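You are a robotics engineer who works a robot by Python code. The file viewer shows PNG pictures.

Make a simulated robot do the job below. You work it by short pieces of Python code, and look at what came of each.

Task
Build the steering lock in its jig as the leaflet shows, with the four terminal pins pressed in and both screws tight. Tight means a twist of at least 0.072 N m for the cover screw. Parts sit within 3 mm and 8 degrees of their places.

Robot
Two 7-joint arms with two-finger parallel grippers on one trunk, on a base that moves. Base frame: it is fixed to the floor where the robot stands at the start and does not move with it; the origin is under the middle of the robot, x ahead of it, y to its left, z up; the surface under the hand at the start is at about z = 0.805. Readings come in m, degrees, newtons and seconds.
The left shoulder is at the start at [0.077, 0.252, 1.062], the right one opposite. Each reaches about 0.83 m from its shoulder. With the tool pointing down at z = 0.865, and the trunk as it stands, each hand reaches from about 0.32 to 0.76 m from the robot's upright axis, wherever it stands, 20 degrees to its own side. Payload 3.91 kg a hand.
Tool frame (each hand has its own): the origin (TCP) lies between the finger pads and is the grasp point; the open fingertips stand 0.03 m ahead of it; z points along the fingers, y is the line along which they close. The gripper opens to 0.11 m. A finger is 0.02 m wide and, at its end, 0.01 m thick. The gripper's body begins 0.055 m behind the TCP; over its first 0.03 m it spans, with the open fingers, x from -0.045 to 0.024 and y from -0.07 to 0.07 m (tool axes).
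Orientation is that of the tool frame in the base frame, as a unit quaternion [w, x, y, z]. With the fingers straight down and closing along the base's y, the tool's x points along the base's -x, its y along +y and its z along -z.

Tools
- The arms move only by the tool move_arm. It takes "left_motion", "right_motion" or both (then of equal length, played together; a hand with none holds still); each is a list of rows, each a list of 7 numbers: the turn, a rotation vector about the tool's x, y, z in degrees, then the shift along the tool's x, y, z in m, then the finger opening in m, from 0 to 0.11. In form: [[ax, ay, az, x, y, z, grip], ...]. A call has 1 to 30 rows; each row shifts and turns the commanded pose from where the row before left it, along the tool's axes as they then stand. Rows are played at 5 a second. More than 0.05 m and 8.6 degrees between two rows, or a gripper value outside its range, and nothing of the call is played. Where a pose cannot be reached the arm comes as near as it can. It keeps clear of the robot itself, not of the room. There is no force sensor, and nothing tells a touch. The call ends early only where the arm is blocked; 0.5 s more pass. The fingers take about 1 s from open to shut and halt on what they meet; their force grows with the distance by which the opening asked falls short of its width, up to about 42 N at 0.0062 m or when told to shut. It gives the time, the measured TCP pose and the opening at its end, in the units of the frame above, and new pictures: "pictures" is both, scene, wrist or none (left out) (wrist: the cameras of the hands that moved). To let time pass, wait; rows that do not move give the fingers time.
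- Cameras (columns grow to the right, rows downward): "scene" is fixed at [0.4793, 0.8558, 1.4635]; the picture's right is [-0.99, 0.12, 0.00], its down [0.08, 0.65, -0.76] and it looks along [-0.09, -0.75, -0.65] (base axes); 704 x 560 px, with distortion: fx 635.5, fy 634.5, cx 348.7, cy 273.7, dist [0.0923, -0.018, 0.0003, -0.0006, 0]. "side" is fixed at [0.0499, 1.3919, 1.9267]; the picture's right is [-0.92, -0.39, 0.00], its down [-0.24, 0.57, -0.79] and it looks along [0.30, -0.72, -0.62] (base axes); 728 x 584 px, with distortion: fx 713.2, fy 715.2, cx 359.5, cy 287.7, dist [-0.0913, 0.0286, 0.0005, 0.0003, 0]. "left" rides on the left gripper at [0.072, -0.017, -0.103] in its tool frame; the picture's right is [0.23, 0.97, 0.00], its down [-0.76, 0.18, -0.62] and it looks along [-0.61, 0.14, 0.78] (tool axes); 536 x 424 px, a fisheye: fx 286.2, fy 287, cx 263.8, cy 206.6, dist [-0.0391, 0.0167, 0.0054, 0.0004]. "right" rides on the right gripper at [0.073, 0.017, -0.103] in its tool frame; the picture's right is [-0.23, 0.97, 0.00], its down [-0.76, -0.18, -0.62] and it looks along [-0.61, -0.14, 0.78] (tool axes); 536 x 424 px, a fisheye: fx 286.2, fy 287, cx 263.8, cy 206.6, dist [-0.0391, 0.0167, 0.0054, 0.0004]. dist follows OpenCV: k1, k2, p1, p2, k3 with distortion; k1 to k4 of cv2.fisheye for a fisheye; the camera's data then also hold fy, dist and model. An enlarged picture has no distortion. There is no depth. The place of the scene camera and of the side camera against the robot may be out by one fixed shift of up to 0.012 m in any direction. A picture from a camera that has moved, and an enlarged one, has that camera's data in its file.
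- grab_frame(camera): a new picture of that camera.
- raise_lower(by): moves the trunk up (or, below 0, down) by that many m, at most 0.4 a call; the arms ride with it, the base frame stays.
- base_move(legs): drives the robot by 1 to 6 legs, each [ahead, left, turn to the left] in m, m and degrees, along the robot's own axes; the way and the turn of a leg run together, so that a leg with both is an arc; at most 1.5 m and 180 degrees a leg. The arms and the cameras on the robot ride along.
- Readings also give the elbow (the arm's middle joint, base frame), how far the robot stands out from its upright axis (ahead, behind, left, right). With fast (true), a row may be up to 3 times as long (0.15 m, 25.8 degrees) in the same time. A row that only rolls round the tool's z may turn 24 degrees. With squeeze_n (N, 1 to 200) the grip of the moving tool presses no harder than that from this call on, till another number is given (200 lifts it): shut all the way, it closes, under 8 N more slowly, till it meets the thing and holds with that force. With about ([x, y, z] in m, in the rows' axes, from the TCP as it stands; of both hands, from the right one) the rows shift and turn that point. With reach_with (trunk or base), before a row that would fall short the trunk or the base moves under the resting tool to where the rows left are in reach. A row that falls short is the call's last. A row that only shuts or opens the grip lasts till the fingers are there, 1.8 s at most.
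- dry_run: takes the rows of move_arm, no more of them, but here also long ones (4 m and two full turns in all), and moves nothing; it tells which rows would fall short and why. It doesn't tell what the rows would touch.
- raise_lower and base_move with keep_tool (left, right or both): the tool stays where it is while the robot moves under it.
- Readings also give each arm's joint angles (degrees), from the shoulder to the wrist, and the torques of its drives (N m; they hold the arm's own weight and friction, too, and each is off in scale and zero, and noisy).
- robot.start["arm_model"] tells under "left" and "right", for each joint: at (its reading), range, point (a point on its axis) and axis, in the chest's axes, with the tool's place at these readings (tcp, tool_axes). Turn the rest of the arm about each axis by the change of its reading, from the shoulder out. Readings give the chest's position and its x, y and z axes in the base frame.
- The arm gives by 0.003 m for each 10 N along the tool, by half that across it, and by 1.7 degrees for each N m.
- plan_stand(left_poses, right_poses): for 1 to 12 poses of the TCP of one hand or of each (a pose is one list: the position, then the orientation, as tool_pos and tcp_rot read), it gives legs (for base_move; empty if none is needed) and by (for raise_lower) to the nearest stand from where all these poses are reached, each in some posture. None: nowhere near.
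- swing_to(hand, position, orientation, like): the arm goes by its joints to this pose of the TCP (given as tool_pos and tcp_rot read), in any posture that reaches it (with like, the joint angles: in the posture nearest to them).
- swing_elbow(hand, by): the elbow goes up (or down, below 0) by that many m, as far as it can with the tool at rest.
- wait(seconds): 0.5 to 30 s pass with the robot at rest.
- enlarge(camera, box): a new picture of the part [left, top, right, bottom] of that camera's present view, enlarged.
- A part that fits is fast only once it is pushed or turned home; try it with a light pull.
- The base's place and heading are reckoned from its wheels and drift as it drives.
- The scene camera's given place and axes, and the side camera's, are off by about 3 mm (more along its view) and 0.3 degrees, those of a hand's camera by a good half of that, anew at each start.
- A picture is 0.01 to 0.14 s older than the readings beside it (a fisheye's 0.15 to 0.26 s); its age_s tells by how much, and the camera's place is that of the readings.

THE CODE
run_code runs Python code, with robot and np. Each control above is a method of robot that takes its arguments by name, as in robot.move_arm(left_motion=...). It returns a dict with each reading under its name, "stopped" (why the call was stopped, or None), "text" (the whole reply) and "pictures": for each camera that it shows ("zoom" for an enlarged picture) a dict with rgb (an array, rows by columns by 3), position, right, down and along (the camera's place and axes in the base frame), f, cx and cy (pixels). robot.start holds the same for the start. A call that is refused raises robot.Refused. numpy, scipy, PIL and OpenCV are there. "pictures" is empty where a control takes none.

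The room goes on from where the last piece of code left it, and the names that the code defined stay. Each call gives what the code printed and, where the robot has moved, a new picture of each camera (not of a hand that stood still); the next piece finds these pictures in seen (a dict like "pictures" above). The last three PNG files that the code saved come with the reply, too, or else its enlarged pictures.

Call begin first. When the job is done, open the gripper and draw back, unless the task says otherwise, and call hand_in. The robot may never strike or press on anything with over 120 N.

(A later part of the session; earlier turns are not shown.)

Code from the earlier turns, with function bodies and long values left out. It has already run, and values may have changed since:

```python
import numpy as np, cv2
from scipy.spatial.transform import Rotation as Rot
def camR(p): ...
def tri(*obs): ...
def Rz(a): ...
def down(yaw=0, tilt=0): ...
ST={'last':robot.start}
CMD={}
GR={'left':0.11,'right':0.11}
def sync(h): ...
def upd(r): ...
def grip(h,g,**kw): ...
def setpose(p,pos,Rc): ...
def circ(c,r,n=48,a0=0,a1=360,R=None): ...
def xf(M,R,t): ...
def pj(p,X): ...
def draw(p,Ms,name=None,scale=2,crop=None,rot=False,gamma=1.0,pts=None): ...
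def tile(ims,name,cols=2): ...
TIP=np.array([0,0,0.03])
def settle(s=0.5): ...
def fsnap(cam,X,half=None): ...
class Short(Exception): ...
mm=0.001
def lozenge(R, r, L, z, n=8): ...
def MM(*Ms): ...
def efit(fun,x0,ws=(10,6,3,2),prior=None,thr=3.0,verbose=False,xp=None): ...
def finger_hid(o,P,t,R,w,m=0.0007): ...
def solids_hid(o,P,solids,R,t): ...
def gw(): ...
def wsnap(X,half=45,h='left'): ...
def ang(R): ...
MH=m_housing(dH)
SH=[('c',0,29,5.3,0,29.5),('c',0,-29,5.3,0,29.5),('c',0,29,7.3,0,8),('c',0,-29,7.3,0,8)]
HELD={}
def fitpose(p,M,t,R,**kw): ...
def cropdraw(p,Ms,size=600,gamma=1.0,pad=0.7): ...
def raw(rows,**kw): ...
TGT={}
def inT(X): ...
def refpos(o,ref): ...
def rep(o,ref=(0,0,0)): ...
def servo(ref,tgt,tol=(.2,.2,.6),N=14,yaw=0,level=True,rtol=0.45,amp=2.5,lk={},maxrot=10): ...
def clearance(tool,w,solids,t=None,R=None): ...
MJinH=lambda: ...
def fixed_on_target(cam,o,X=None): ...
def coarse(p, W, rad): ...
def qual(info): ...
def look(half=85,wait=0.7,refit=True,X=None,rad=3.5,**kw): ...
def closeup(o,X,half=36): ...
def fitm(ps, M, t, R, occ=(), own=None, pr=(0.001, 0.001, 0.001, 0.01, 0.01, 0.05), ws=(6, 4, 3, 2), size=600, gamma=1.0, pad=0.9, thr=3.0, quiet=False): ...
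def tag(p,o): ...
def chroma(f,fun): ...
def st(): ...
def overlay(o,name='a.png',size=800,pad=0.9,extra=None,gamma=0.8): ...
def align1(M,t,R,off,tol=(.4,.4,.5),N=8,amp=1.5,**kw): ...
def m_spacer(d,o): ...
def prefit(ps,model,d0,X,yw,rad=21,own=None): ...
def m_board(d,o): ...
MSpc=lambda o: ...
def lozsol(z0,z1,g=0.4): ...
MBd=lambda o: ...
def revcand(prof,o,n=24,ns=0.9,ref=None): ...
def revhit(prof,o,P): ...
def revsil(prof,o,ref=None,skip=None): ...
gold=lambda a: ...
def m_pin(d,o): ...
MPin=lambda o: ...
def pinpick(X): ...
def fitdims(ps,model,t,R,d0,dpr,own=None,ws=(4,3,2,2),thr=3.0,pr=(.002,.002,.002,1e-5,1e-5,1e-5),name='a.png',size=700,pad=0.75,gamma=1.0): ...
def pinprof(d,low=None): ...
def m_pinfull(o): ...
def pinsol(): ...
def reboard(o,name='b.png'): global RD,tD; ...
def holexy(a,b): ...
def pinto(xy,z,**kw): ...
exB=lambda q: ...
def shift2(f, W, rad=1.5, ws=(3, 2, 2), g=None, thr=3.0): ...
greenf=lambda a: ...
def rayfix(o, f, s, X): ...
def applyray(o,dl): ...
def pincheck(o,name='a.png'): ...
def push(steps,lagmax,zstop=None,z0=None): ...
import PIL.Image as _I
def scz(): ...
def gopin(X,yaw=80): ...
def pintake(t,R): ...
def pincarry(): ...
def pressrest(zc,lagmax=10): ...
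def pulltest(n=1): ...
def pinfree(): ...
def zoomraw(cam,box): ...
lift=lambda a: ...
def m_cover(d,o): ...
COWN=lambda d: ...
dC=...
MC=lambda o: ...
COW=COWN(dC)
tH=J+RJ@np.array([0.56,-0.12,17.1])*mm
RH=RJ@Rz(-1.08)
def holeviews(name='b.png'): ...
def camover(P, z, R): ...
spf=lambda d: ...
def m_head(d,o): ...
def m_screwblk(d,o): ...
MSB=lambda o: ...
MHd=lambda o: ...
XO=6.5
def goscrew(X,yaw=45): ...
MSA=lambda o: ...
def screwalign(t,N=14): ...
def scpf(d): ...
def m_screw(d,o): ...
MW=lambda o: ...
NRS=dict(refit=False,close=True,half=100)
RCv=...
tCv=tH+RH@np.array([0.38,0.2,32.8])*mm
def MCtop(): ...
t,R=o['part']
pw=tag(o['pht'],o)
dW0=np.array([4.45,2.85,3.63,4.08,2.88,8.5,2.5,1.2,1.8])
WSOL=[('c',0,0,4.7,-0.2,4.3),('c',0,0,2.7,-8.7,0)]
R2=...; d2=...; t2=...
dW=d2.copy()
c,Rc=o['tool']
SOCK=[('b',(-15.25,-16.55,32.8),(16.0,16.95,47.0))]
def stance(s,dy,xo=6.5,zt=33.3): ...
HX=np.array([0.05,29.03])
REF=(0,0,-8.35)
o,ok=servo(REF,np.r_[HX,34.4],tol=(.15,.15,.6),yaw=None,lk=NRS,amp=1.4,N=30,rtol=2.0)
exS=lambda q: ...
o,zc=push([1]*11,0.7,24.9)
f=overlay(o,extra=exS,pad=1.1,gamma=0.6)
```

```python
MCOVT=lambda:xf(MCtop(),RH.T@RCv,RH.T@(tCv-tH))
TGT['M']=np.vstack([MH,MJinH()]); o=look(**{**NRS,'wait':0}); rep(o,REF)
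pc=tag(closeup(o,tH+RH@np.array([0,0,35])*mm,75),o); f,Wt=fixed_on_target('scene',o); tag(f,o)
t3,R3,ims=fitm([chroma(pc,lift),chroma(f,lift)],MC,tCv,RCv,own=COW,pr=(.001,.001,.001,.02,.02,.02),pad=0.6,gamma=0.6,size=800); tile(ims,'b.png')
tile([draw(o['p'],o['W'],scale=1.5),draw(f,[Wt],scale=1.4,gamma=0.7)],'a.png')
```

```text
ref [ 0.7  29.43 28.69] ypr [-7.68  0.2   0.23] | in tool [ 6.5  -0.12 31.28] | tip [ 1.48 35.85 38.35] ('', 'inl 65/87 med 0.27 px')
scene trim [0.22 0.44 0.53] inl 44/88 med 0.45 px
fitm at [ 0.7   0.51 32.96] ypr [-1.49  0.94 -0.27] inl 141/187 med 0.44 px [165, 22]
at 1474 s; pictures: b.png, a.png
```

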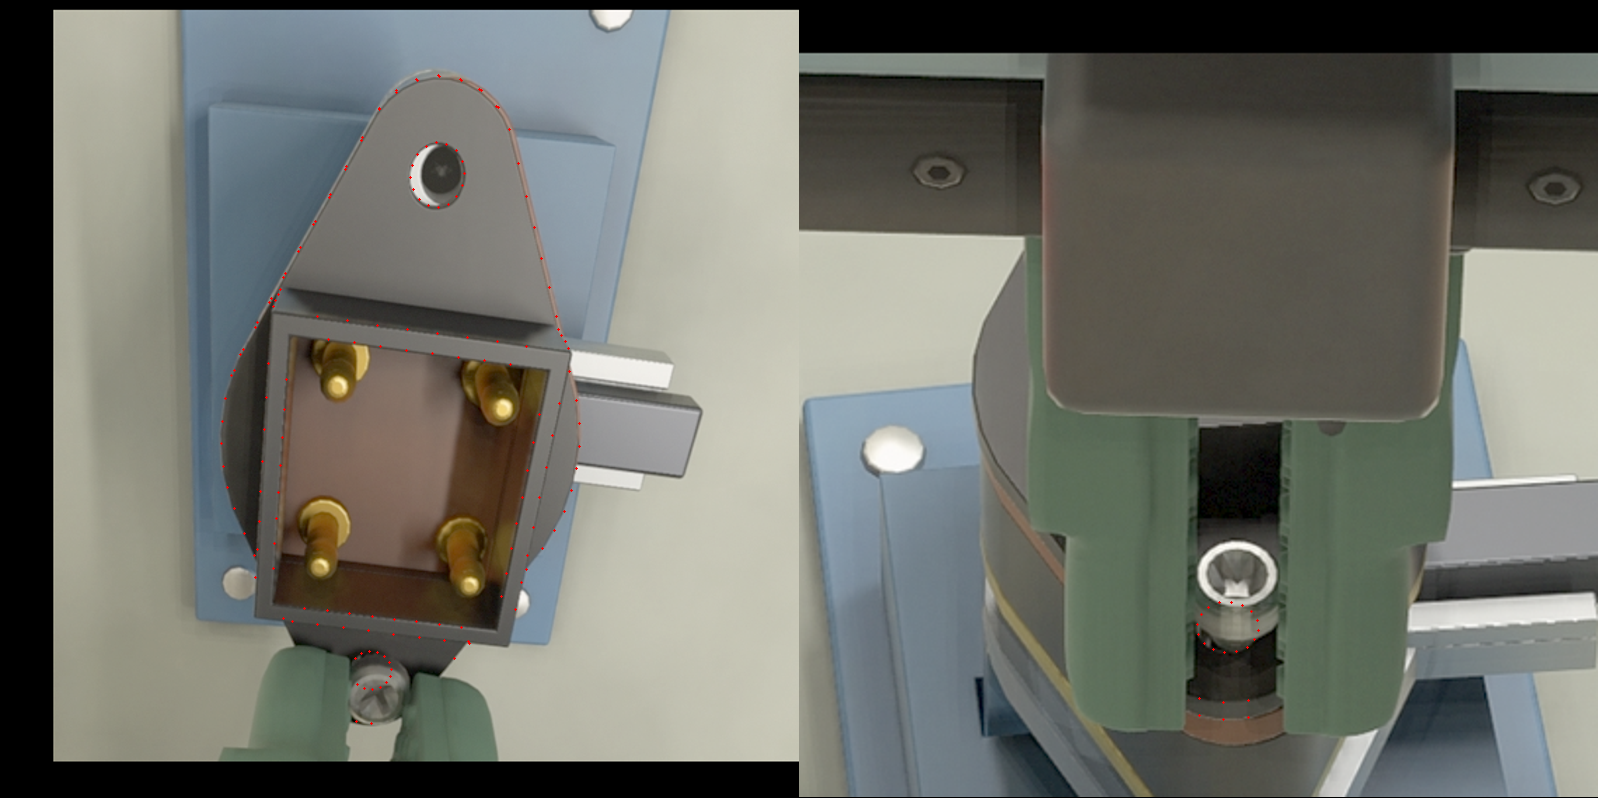

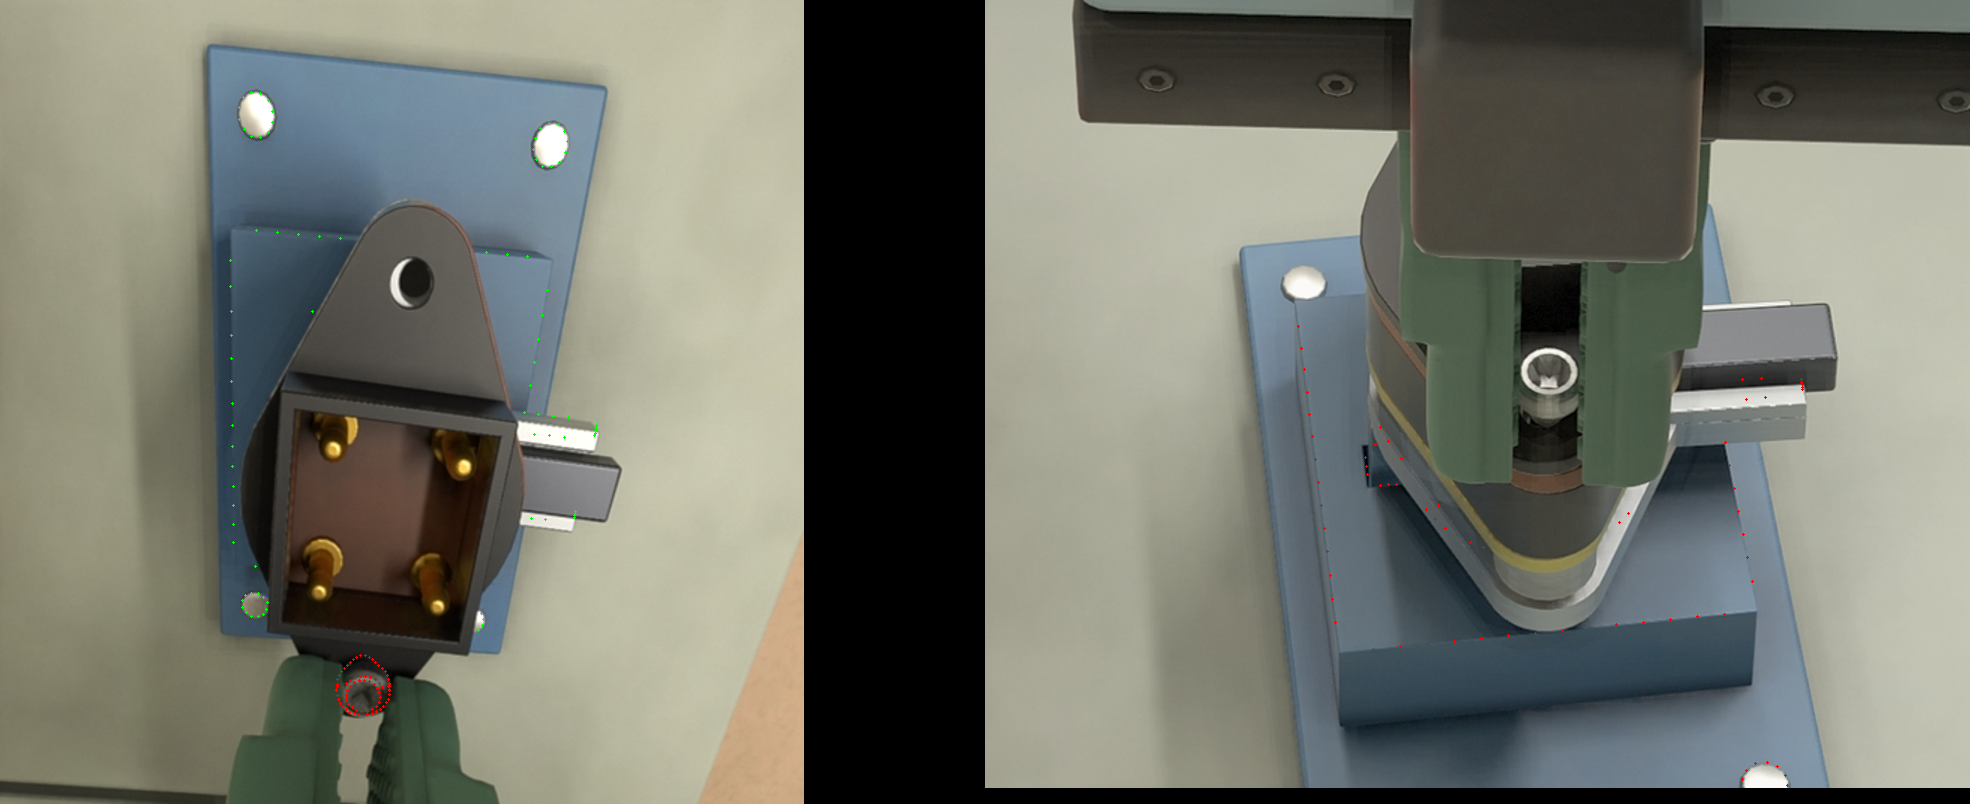

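```python
TGT['M']=MJinH()
def st(wait=0.7,tagn=''):
    global tCv,RCv
    o=look(**{**NRS,'wait':wait}); pc=tag(o['pt'],o)
    tCv,RCv,ims=fitm([chroma(pc,lift)],MC,tCv,RCv,own=COW,pr=(.001,.001,1e-5,1e-5,1e-5,.02),pad=0.6,gamma=0.6,size=300,quiet=True,ws=(5,3,2))
    s='ref %s'%refpos(o,REF).round(2) if HELD else 'tip %s'%inT(o['tool'][0]+o['tool'][1]@TIP).round(2)
    print(tagn,s,'cover',inT(tCv)[:2].round(2),ang(RH.T@RCv)[0],'holes',[inT(tCv+RCv@np.array([0,s*.029,0]))[:2].round(2).tolist() for s in(1,-1)],np.array(ST['last']['left_joint torques']),o['info'][1][4:10])
    return o
o=st(0)
raw([(-1,0,0)]); o=st()
f=overlay(o,pad=1.1,gamma=0.6)
```

```text
ref [ 0.49 30.05 28.61] cover [0.46 1.23] -1.45 holes [[1.19, 30.22], [-0.28, -27.76]] [ 8.71  1.58  7.06 -0.88 -0.05  0.56 -0.13] 54/68 
 ref [ 0.34 29.78 28.62] cover [0.32 0.93] -1.48 holes [[1.07, 29.92], [-0.43, -28.06]] [ 8.22  2.19  6.91 -0.93  0.09  0.25 -0.11] 55/69 
scene trim [0.27 0.97 1.31] inl 39/73 med 0.27 px
at 1475 s; pictures: scene, side, a.png
```

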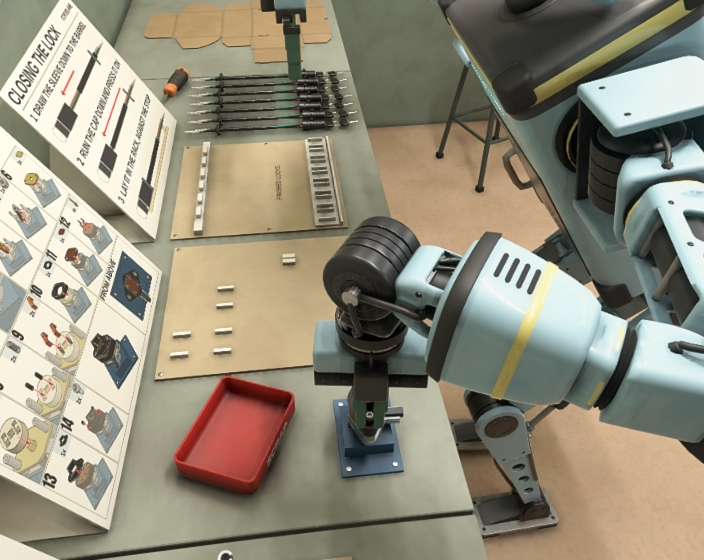

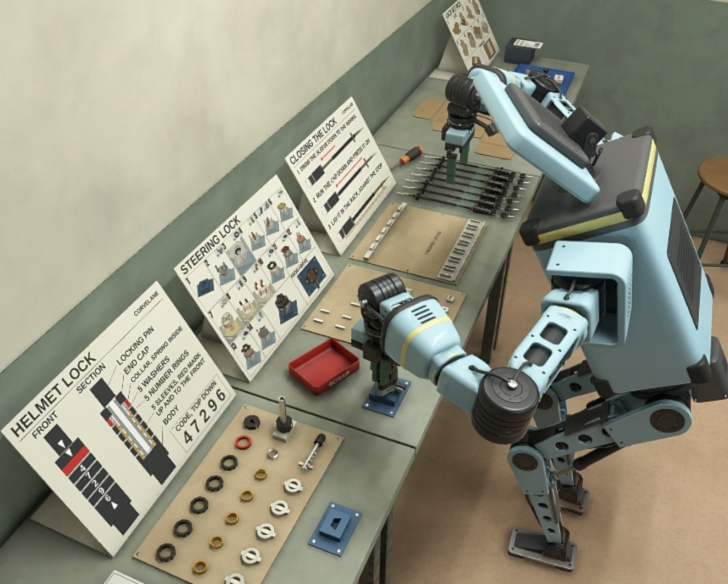

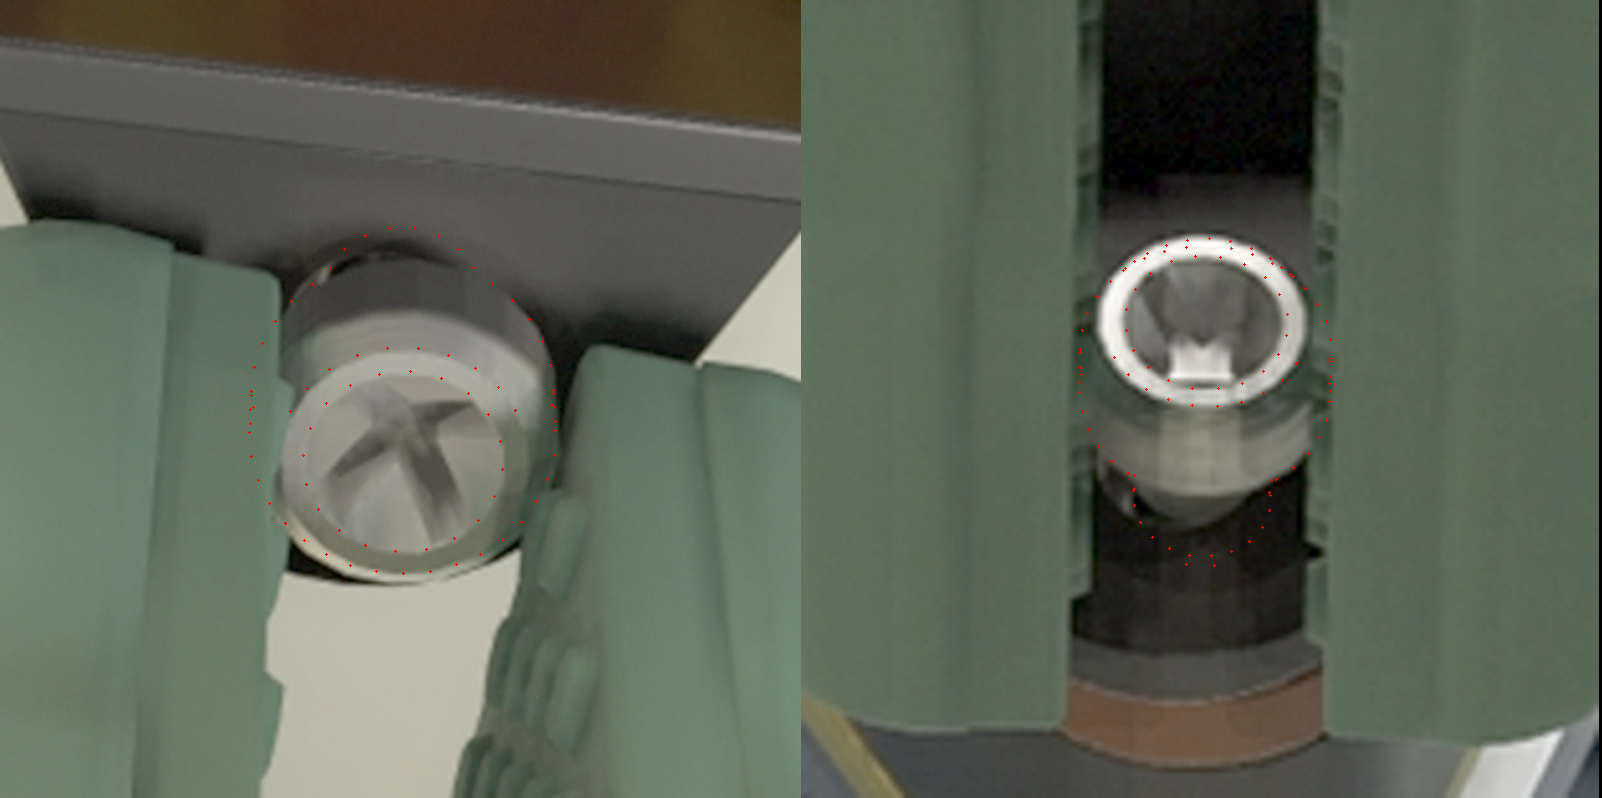

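```python
def turn(deg,pt=None,dz=0,g=None,step=7.7,**kw):
    # deg>0: clockwise seen from above, about the upright axis through pt (tool frame); dz in mm, up
    pt=np.array([XO*mm,0,0.03]) if pt is None else np.array(pt); c,Rc=CMD['left']
    if g is not None: GR['left']=g
    n=max(1,int(np.ceil(abs(deg)/step))); P=c+Rc@pt; rows=[]; c0,R0=c,Rc
    for i in range(1,n+1):
        R1=Rz(-deg*i/n)@Rc; c1=P+[0,0,dz*mm*i/n]-R1@pt
        rows.append([*map(float,np.degrees(Rot.from_matrix(R0.T@R1).as_rotvec())),*map(float,R0.T@(c1-c0)),GR['left']]); c0,R0=c1,R1
    r=upd(robot.move_arm(left_motion=rows,**kw))
    if r.get('stopped'):
        print(r['text'])
        for k in CMD: sync(k)
        raise Short(r['stopped'])
    CMD['left']=(c0,R0)
def dyaw(s=1): return (ang(RH.T@CMD['left'][1]@down(90*s).T)[0]+180)%360-180
TGT['M']=np.vstack([MH,MJinH()])
PT=HELD['tr'][0].copy(); print(dyaw(),PT)
turn(dyaw()-22,PT); o=st(); print(dyaw(),ST['last']['left_joint angles'])
a1=o['pht']
turn(44,PT); o=st(); print(dyaw())
f=overlay(o,pad=1.1,gamma=0.6)
tile([_I.fromarray((255*(q['rgb']/255.)**0.6).astype(np.uint8)) for q in (a1,o['pht'],o['p'])],'b.png',3)
```

```text
-7.52000000000001 [ 0.0065 -0.0001  0.0313]
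 ref [-1.24 28.92 27.68] cover [-0.35  0.63] 0.79 holes [[-0.75, 29.63], [0.05, -28.37]] [ 8.71  2.79  7.61 -1.26 -0.16  0.23 -0.12] 75/87 
22.0 [108.5, 84.3, -69.7, 118.7, 92.0, -96.7, 144.7]
 ref [ 0.28 27.79 28.67] cover [-0.9   1.05] 0.54 holes [[-1.17, 30.05], [-0.63, -27.95]] [ 8.94  3.13  7.28 -1.11 -0.13  0.14 -0.11] 62/82 
-22.0
scene trim [ 0.16 -0.05 -0.12] inl 57/107 med 0.57 px
at 1479 s; pictures: scene, left, side, a.png, b.png
```

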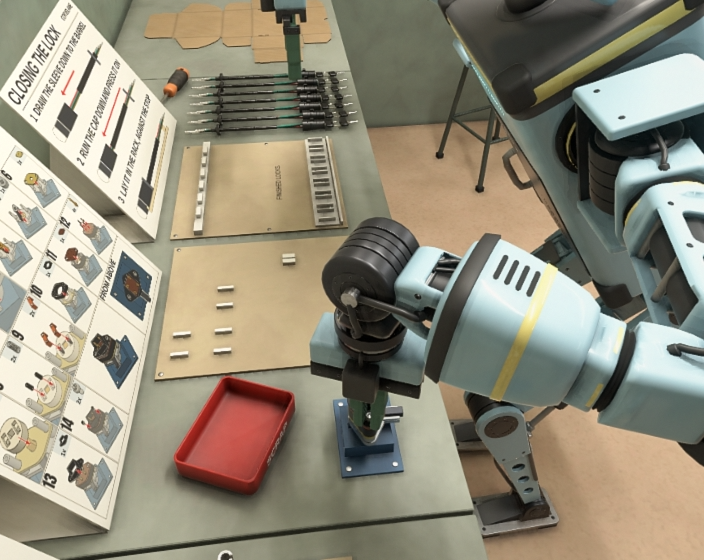

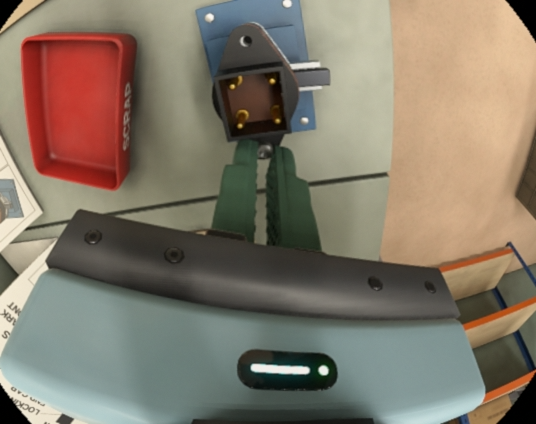

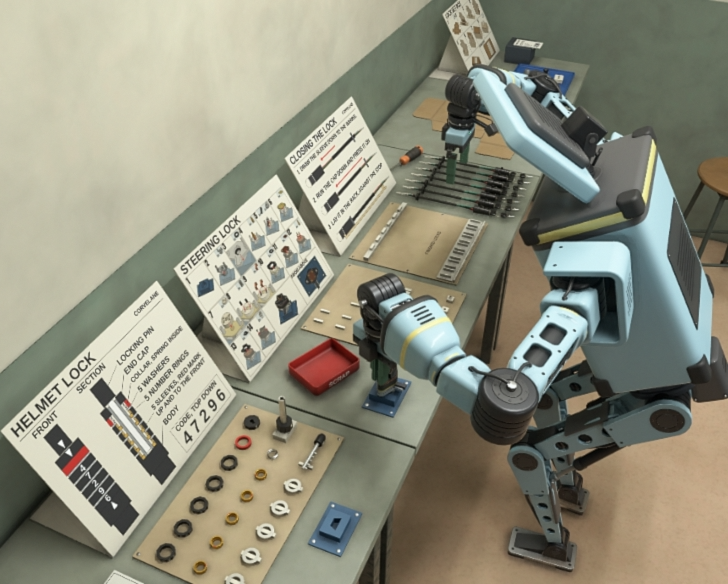

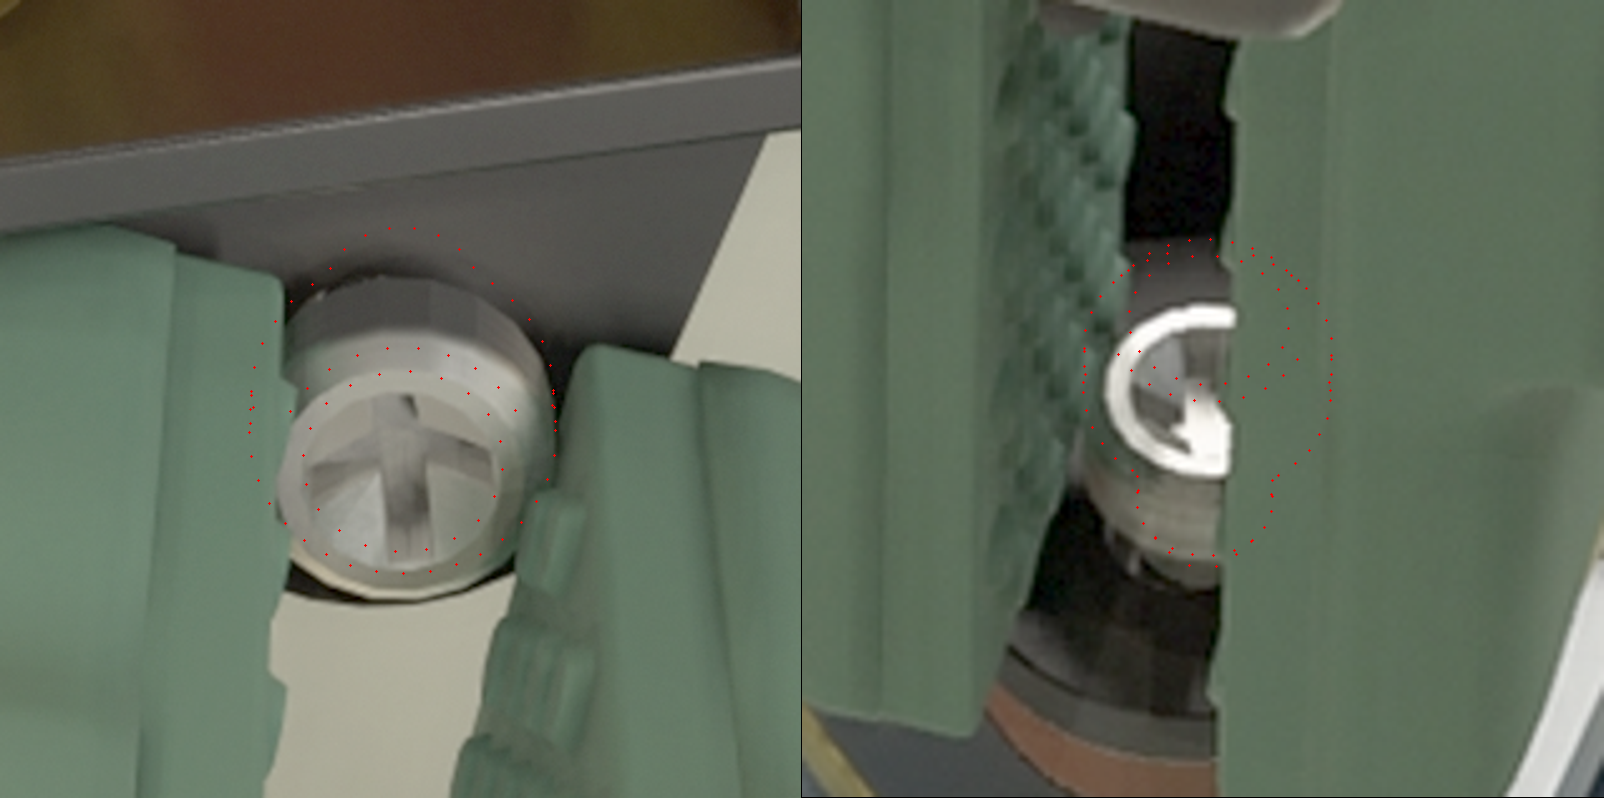

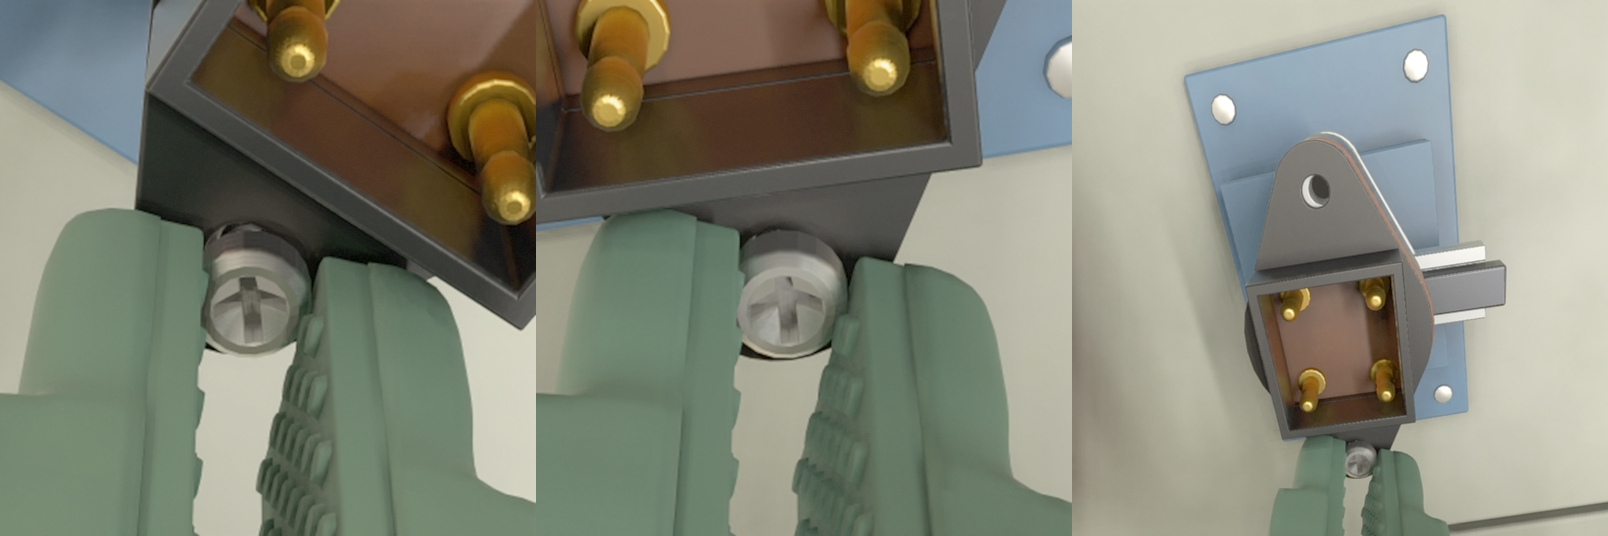

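```python
grip('left',0.012); print(gw()); HELD.clear()
turn(-15,PT); settle(0.7)
def ringM(o): return MM(circ([0,0,dW[3]],dW[4],24),circ([0,0,dW[3]],dW[2],28))
def oncover(p,t,R,pr=(.002,.002,.002,.004,.004,.02),ws=(8,5,3,2),occ=()):
    # the cover's pose in this picture's frame
    return fitpose(chroma(p,lift),MC,t,R,own=COW,pr=pr,ws=ws,occ=occ)
def scr(s=1,wait=0.7,scene=True,name='a.png',h0=None):
    # screw and fingertips in the cover's frame (mm, z from the flange's top)
    global tCw,RCw
    if wait: settle(wait)
    p=wsnap(tCw+[0,0,0.004],85); Xs=tCw+RCw@np.array([0,29*s,SH[s] if h0 is None else h0])*mm
    occ=[([('c',0,0,4.9,-9,4.4)],tCw+RCw@np.array([0,29*k,SH[k]])*mm,RCw) for k in SH]
    tCw,RCw,W,info=oncover(p,tCw,RCw,occ=occ); c,Rc=CMD['left']; inC=lambda X:RCw.T@(X-tCw)*1000
    Xs=tCw+RCw@np.array([0,29*s,SH[s]])*mm; q=wsnap(Xs+[0,0,0.003],26); q['tool']=(c,Rc)
    ps=[q]; Ms=[]; ex=[[]]
    if scene:
        f=fsnap('scene',tCw+RCw@np.array([0,15*s,0])*mm,34); f['tool']=(c,Rc); f['w']=gw()
        Mv=np.vstack([MC(RCw.T@(f['position']-tCw)*1000),MBEDGE(RCw.T@(f['position']-tCw)*1000)]); Wc=xf(Mv,RCw,tCw)
        hid=solids_hid(f['position'],Wc[:,:3],COW,RCw,tCw)|finger_hid(f['position'],Wc[:,:3],c,Rc,gw())|(Mv[:,1]*s<-0.005 if s>0 else False)|(np.linalg.norm(Mv[:,:2]-[0,0.029*s],axis=1)<0.004)
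        Wc=Wc[~hid]; sh,i2,W2=shift2(f,Wc,rad=2.5,g=lift)
        f=setpose(f,f['position']-sh[0]*np.array(f['right'])-sh[1]*np.array(f['down']),camR(f)); f['tool']=(c,Rc); f['w']=gw(); ps.append(f); ex.append([Wc]); info+=' | '+i2
    obs=[]
    for u in ps:
        M=np.vstack([ringM(None)]+([revsil(spf(dW),RCw.T@(u['position']-Xs)*1000)] if u is q else [])); P=xf(M,RCw,Xs)[:,:3]
        M=M[~finger_hid(u['position'],P,c,Rc,gw(),0.0002)]; Ms.append(M)
        d,_=coarse(u,xf(M,RCw,Xs),2.0*mm*u['f']/((Xs-u['position'])@u['along'])); obs.append((u,pj(u,Xs[None])[0]+d))
    Xs=tri(*obs)[0] if scene else onplane(*obs[0],Xs[2])
    x,i3=efit(lambda x:[(u,xf(M,RCw,Xs+x)) for u,M in zip(ps,Ms)],np.zeros(3),ws=(3,2,2),prior=[.001,.001,.001 if scene else 1e-5]); Xs=Xs+x
    out=dict(screw=inC(Xs),tip=inC(c+Rc@TIP),intool=Rc.T@(Xs-c)*1000,X=Xs,q=q,p=p,ps=ps,dy=(ang(RCw.T@Rc@down(90*s).T)[0]+180)%360-180)
    print('screw',out['screw'].round(2),'tip z %.2f'%out['tip'][2],'in tool',out['intool'].round(2),'dy %.1f'%out['dy'],'w %.1f'%(gw()*1000),info[4:].replace(' px',''),'|',i3[4:12],'j7 %.2f'%ST['last']['left_joint torques'][6])
    if name: tile([cropdraw(u,[xf(M,RCw,Xs)]+e,640,0.6,1.3 if u is q else 0.55) for u,M,e in zip(ps,Ms,ex)]+[cropdraw(p,[W],640,0.6,0.6)],name,3)
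    return out
def onplane(u,uv,z):
    d=u['along']+(uv[0]-u['cx'])/u['f']*np.array(u['right'])+(uv[1]-u['cy'])/u['f']*np.array(u['down']); return u['position']+d*(z-u['position'][2])/d[2]
def MBEDGE(o):
    Lb=lozenge(dC[0],dC[1],29,-2.8-4.2); P=Lb[:,:2]; tn=Lb[:,3:]; n=np.c_[tn[:,1],-tn[:,0]]; n*=np.sign((n*P).sum(1))[:,None]
    return MM(Lb[(n@o[:2])/np.linalg.norm(o[:2])>0.3])
tCw=tH+RH@np.array([0,0.3,32.8])*mm; RCw=RH.copy(); SH={1:4.0}
r=scr(1,0)
```

```text
left t 1479.8 pos [0.4119 0.434  0.9055] yaw/tilt/roll [66.59 -0.1   0.06] grip 0.0123 meas-cmd mm [ 0.7  0.9 -2.4] rot [-0.06  0.1   0.07]
0.0123
screw [ 0.36 29.25  4.23] tip z 5.34 in tool [ 6.2   0.92 30.95] dy -8.6 w 12.3 54/151 med 0.79 | inl 13/17 med 0.40 | 75/157 m j7 -0.14
at 1482 s; pictures: scene, left, side, a.png
```

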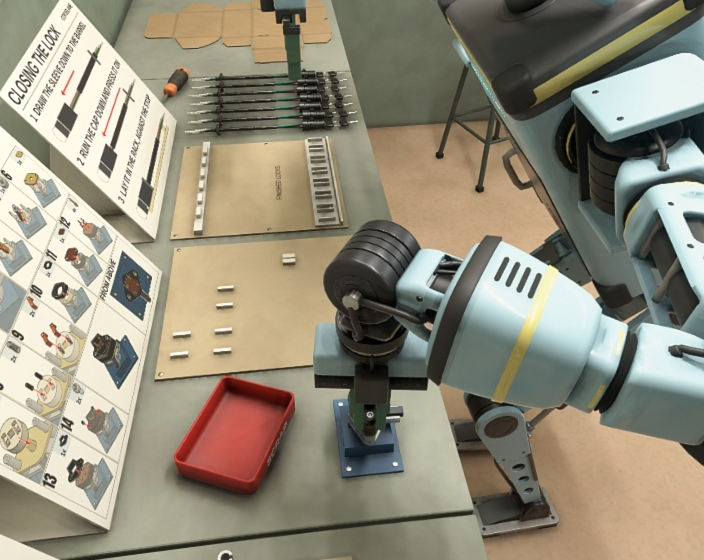

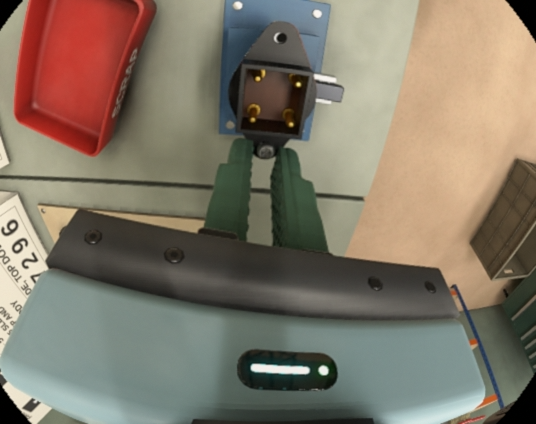

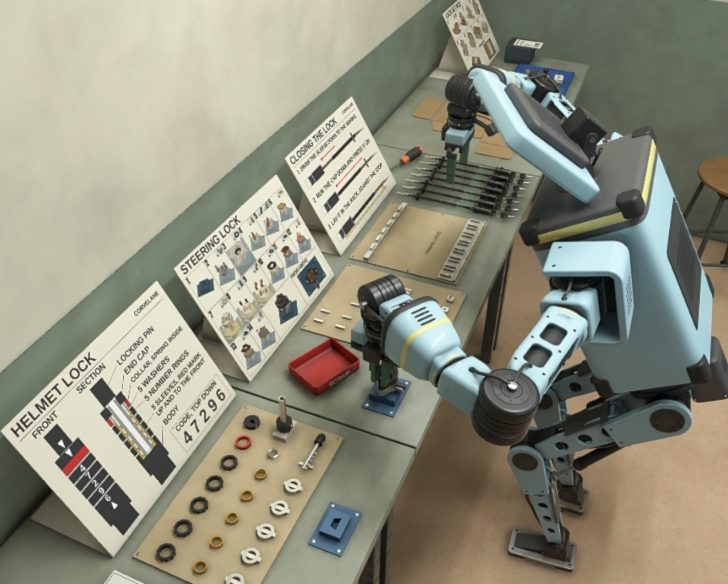

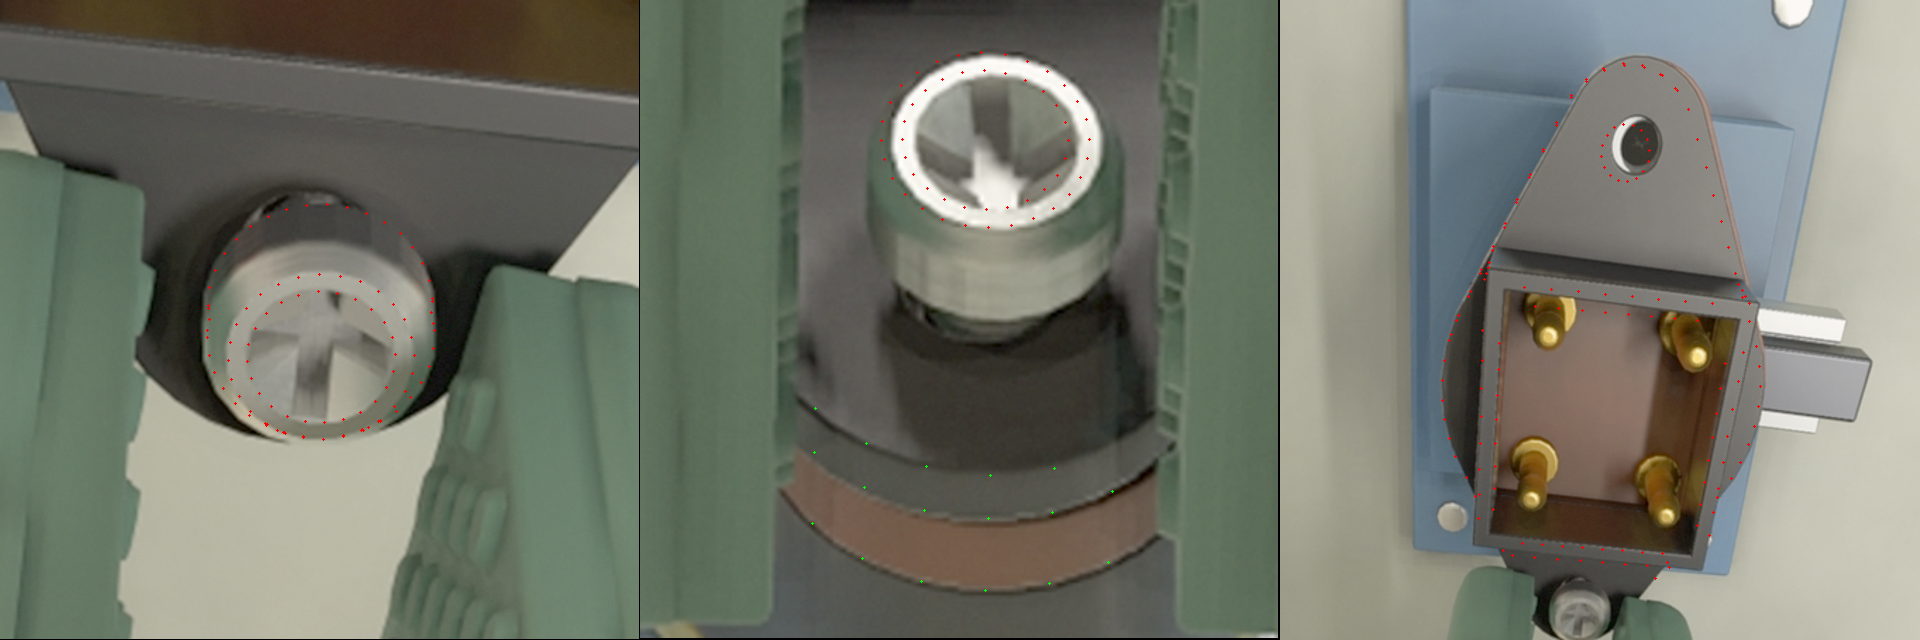

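```python
def oncover(p,t,R,pr=(.002,.002,.002,.003,.003,.02),ws=(5,3,2),occ=()):
    q=chroma(p,lift); best=None
    for dy in(0,-1.2,1.2):
        R1=Rz(dy)@R; Mv=MC(R1.T@(p['position']-t)*1000); W=xf(Mv,R1,t)
        hid=solids_hid(p['position'],W[:,:3],COW,R1,t)|finger_hid(p['position'],W[:,:3],*p['cmd']['left'],p['w'])
        d,_=coarse(q,W[~hid],3.0*mm*p['f']/((t-p['position'])@p['along']))
        t1=onplane(p,pj(p,t[None])[0]+d,t[2])
        r=fitpose(q,MC,t1,R1,own=COW,pr=pr,ws=ws,occ=occ)
        if best is None or qual(r[3])>qual(best[3]): best=r
        if qual(best[3])>0.8: break
    if qual(best[3])<0.6: draw(p,[best[2]],'fail.png',1.5); raise Short('cover not found '+best[3])
    return best
tCw=tH+RH@np.array([0,0.3,32.8])*mm; RCw=RH.copy()
r=scr(1,0); print(inT(tCw),ang(RH.T@RCw))
r=scr(1,0); print(inT(tCw),ang(RH.T@RCw))
```

```text
screw [ 0.14 30.37  3.05] tip z 3.77 in tool [ 6.1   0.49 30.65] dy -6.8 w 12.3 102/159 med 0.45 | inl 5/15 med 0.53 | 51/156 m j7 -0.14
[-0.5506 -2.363  35.1047] [-0.2  -0.16 -0.68]
screw [-0.67 29.77  3.3 ] tip z 3.05 in tool [ 6.8   0.89 29.7 ] dy -6.6 w 12.3 121/151 med 0.45 | inl 6/15 med 0.21 | 63/156 m j7 -0.14
[-0.3911 -2.4013 35.6148] [-0.46  0.54 -0.32]
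at 1482 s; pictures: a.png
```

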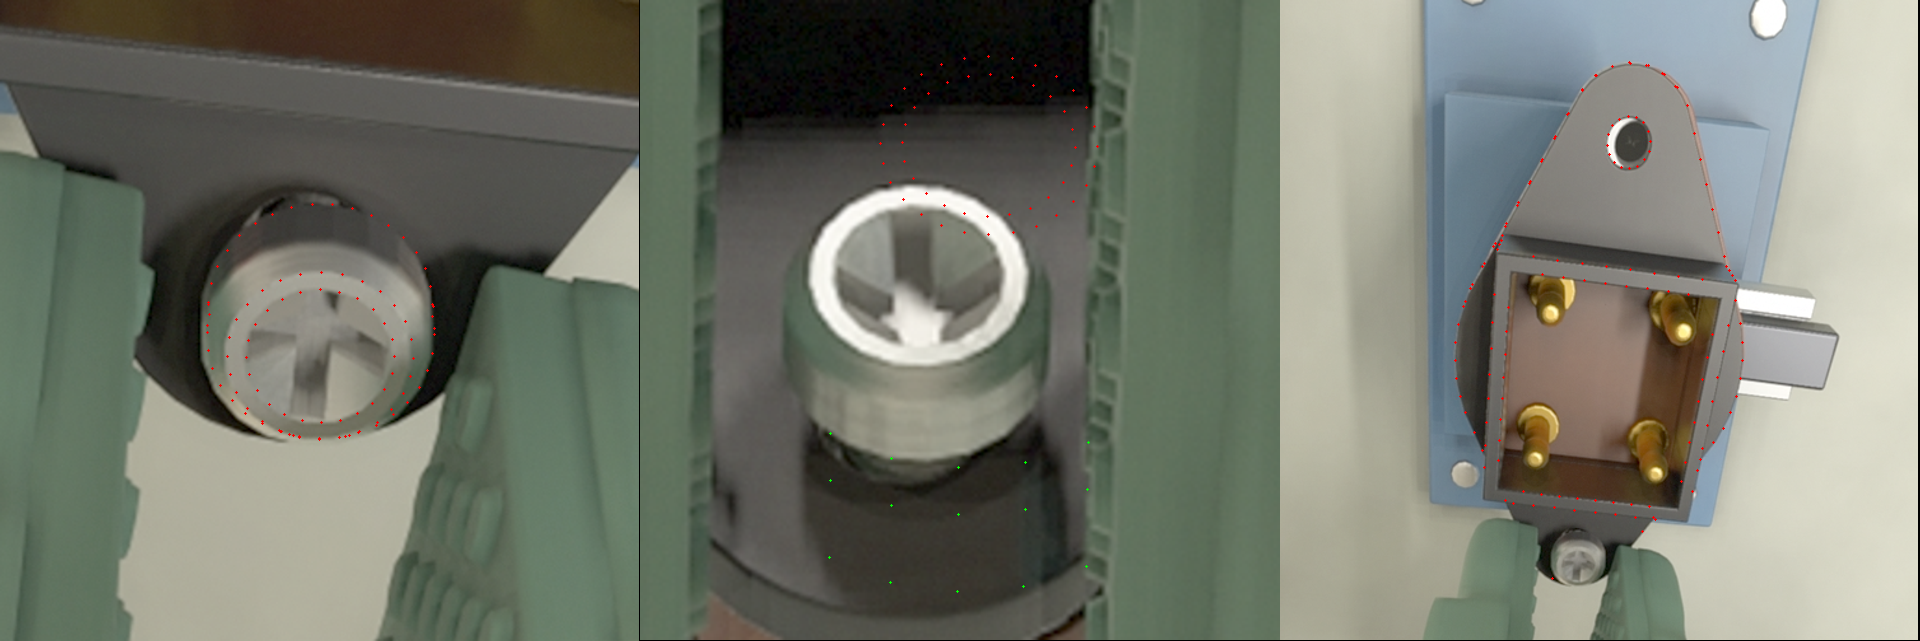

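```python
TNOM=tH+RH@np.array([0.0,0.2,32.8])*mm
def scr(s=1,wait=0.7,scene=True,name='a.png'):
    # screw and fingertips in the cover's frame (mm, z from the flange's top)
    global tCw,RCw
    if wait: settle(wait)
    p=wsnap(tCw+[0,0,0.004],85)
    occ=[([('c',0,0,4.9,-9,4.4)],tCw+RCw@np.array([0,29*k,SH[k]])*mm,RCw) for k in SH]
    tCw,Rf,W,info=oncover(p,tCw,Rz(ang(RCw)[0]),occ=occ); RCw=Rf; c,Rc=CMD['left']; inC=lambda X:RCw.T@(X-tCw)*1000
    Xs=tCw+RCw@np.array([0,29*s,SH[s]])*mm; q=wsnap(Xs+[0,0,0.003],26); q['tool']=(c,Rc)
    ps=[q]; Ms=[]; ex=[[]]
    if scene:
        f=fsnap('scene',TNOM+RH@np.array([0,15*s,0])*mm,34); f=setpose(f,f['position']+tCw+RCw@np.array([0,.029*s,0])-TNOM-RH@np.array([0,.029*s,0]),camR(f))
        oo=RCw.T@(f['position']-tCw)*1000; Mv=np.vstack([MC(oo),MBEDGE(oo)]); Wc=xf(Mv,RCw,tCw)
        hid=solids_hid(f['position'],Wc[:,:3],COW,RCw,tCw)|finger_hid(f['position'],Wc[:,:3],c,Rc,gw())|(Mv[:,1]<0.02 if s>0 else False)|(np.linalg.norm(Mv[:,:2]-[0,0.029*s],axis=1)<0.004)
        Wc=Wc[~hid]; sh,i2,W2=shift2(f,Wc,rad=1.5,g=lift)
        f=setpose(f,f['position']-sh[0]*np.array(f['right'])-sh[1]*np.array(f['down']),camR(f)); f['tool']=(c,Rc); f['w']=gw(); ps.append(f); ex.append([Wc]); info+=' | '+i2[4:10]+str((sh*1000).round(1))
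    obs=[]
    for u in ps:
        M=np.vstack([ringM(None)]+([revsil(spf(dW),RCw.T@(u['position']-Xs)*1000)] if u is q else [])); P=xf(M,RCw,Xs)[:,:3]
        M=M[~finger_hid(u['position'],P,c,Rc,gw(),0.0002)]; Ms.append(M)
        d,_=coarse(u,xf(M,RCw,Xs),1.8*mm*u['f']/((Xs-u['position'])@u['along'])); obs.append((u,pj(u,Xs[None])[0]+d))
    Xs=tri(*obs)[0] if scene else onplane(*obs[0],Xs[2])
    sl=lambda x:[ps[0]]+[setpose(u,u['position']+x[3]*np.array(u['right']),camR(u)) for u in ps[1:]]
    if scene:
        Xs=onplane(*obs[0],Xs[2]); x3=-(onplane(*obs[1],Xs[2])-Xs)@np.array(f['right'])
    x,i3=efit(lambda x:[(u,xf(M,RCw,Xs+x[:3])) for u,M in zip(sl(x),Ms)],np.array([0,0,0,x3 if scene else 0]),ws=(3,2,2),prior=[.001,.001,.001 if scene else 1e-5,.001]); Xs=Xs+x[:3]; ps=sl(x)
    out=dict(screw=inC(Xs),tip=inC(c+Rc@TIP),intool=Rc.T@(Xs-c)*1000,X=Xs,q=q,p=p,ps=ps,dy=(ang(RCw.T@Rc@down(90*s).T)[0]+180)%360-180)
    print('screw',out['screw'].round(2),'tip z %.2f'%out['tip'][2],'in tool',out['intool'].round(2),'dy %.1f'%out['dy'],'w %.1f'%(gw()*1000),info[4:].replace(' px',''),'|',i3[4:12],'j7 %.2f'%ST['last']['left_joint torques'][6])
    if name: tile([cropdraw(u,[xf(M,RCw,Xs)]+e,640,0.6,1.3 if i==0 else 0.55) for i,(u,M,e) in enumerate(zip(ps,Ms,ex))]+[cropdraw(p,[W],640,0.6,0.6)],name,3)
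    return out
for i in range(3):
    r=scr(1,0); print(inT(tCw),ang(RH.T@RCw))
```

```text
screw [-0.53 29.39  3.85] tip z 2.90 in tool [ 7.16  0.66 29.02] dy -6.5 w 12.3 119/151 med 0.47 | 13/15 [-0.  -0.3] | 130/156  j7 -0.14
[-0.3685 -2.3917 35.6593] [-0.48  0.61 -0.16]
screw [-0.53 29.39  3.84] tip z 2.90 in tool [ 7.15  0.66 29.02] dy -6.5 w 12.3 119/151 med 0.46 | 13/15 [-0.  -0.3] | 129/156  j7 -0.14
[-0.3683 -2.3912 35.6577] [-0.48  0.6  -0.16]
screw [-0.53 29.39  3.85] tip z 2.90 in tool [ 7.16  0.66 29.01] dy -6.5 w 12.3 119/151 med 0.45 | 13/15 [-0.  -0.3] | 131/156  j7 -0.14
[-0.3695 -2.3912 35.6588] [-0.48  0.6  -0.16]
at 1482 s; pictures: a.png
```

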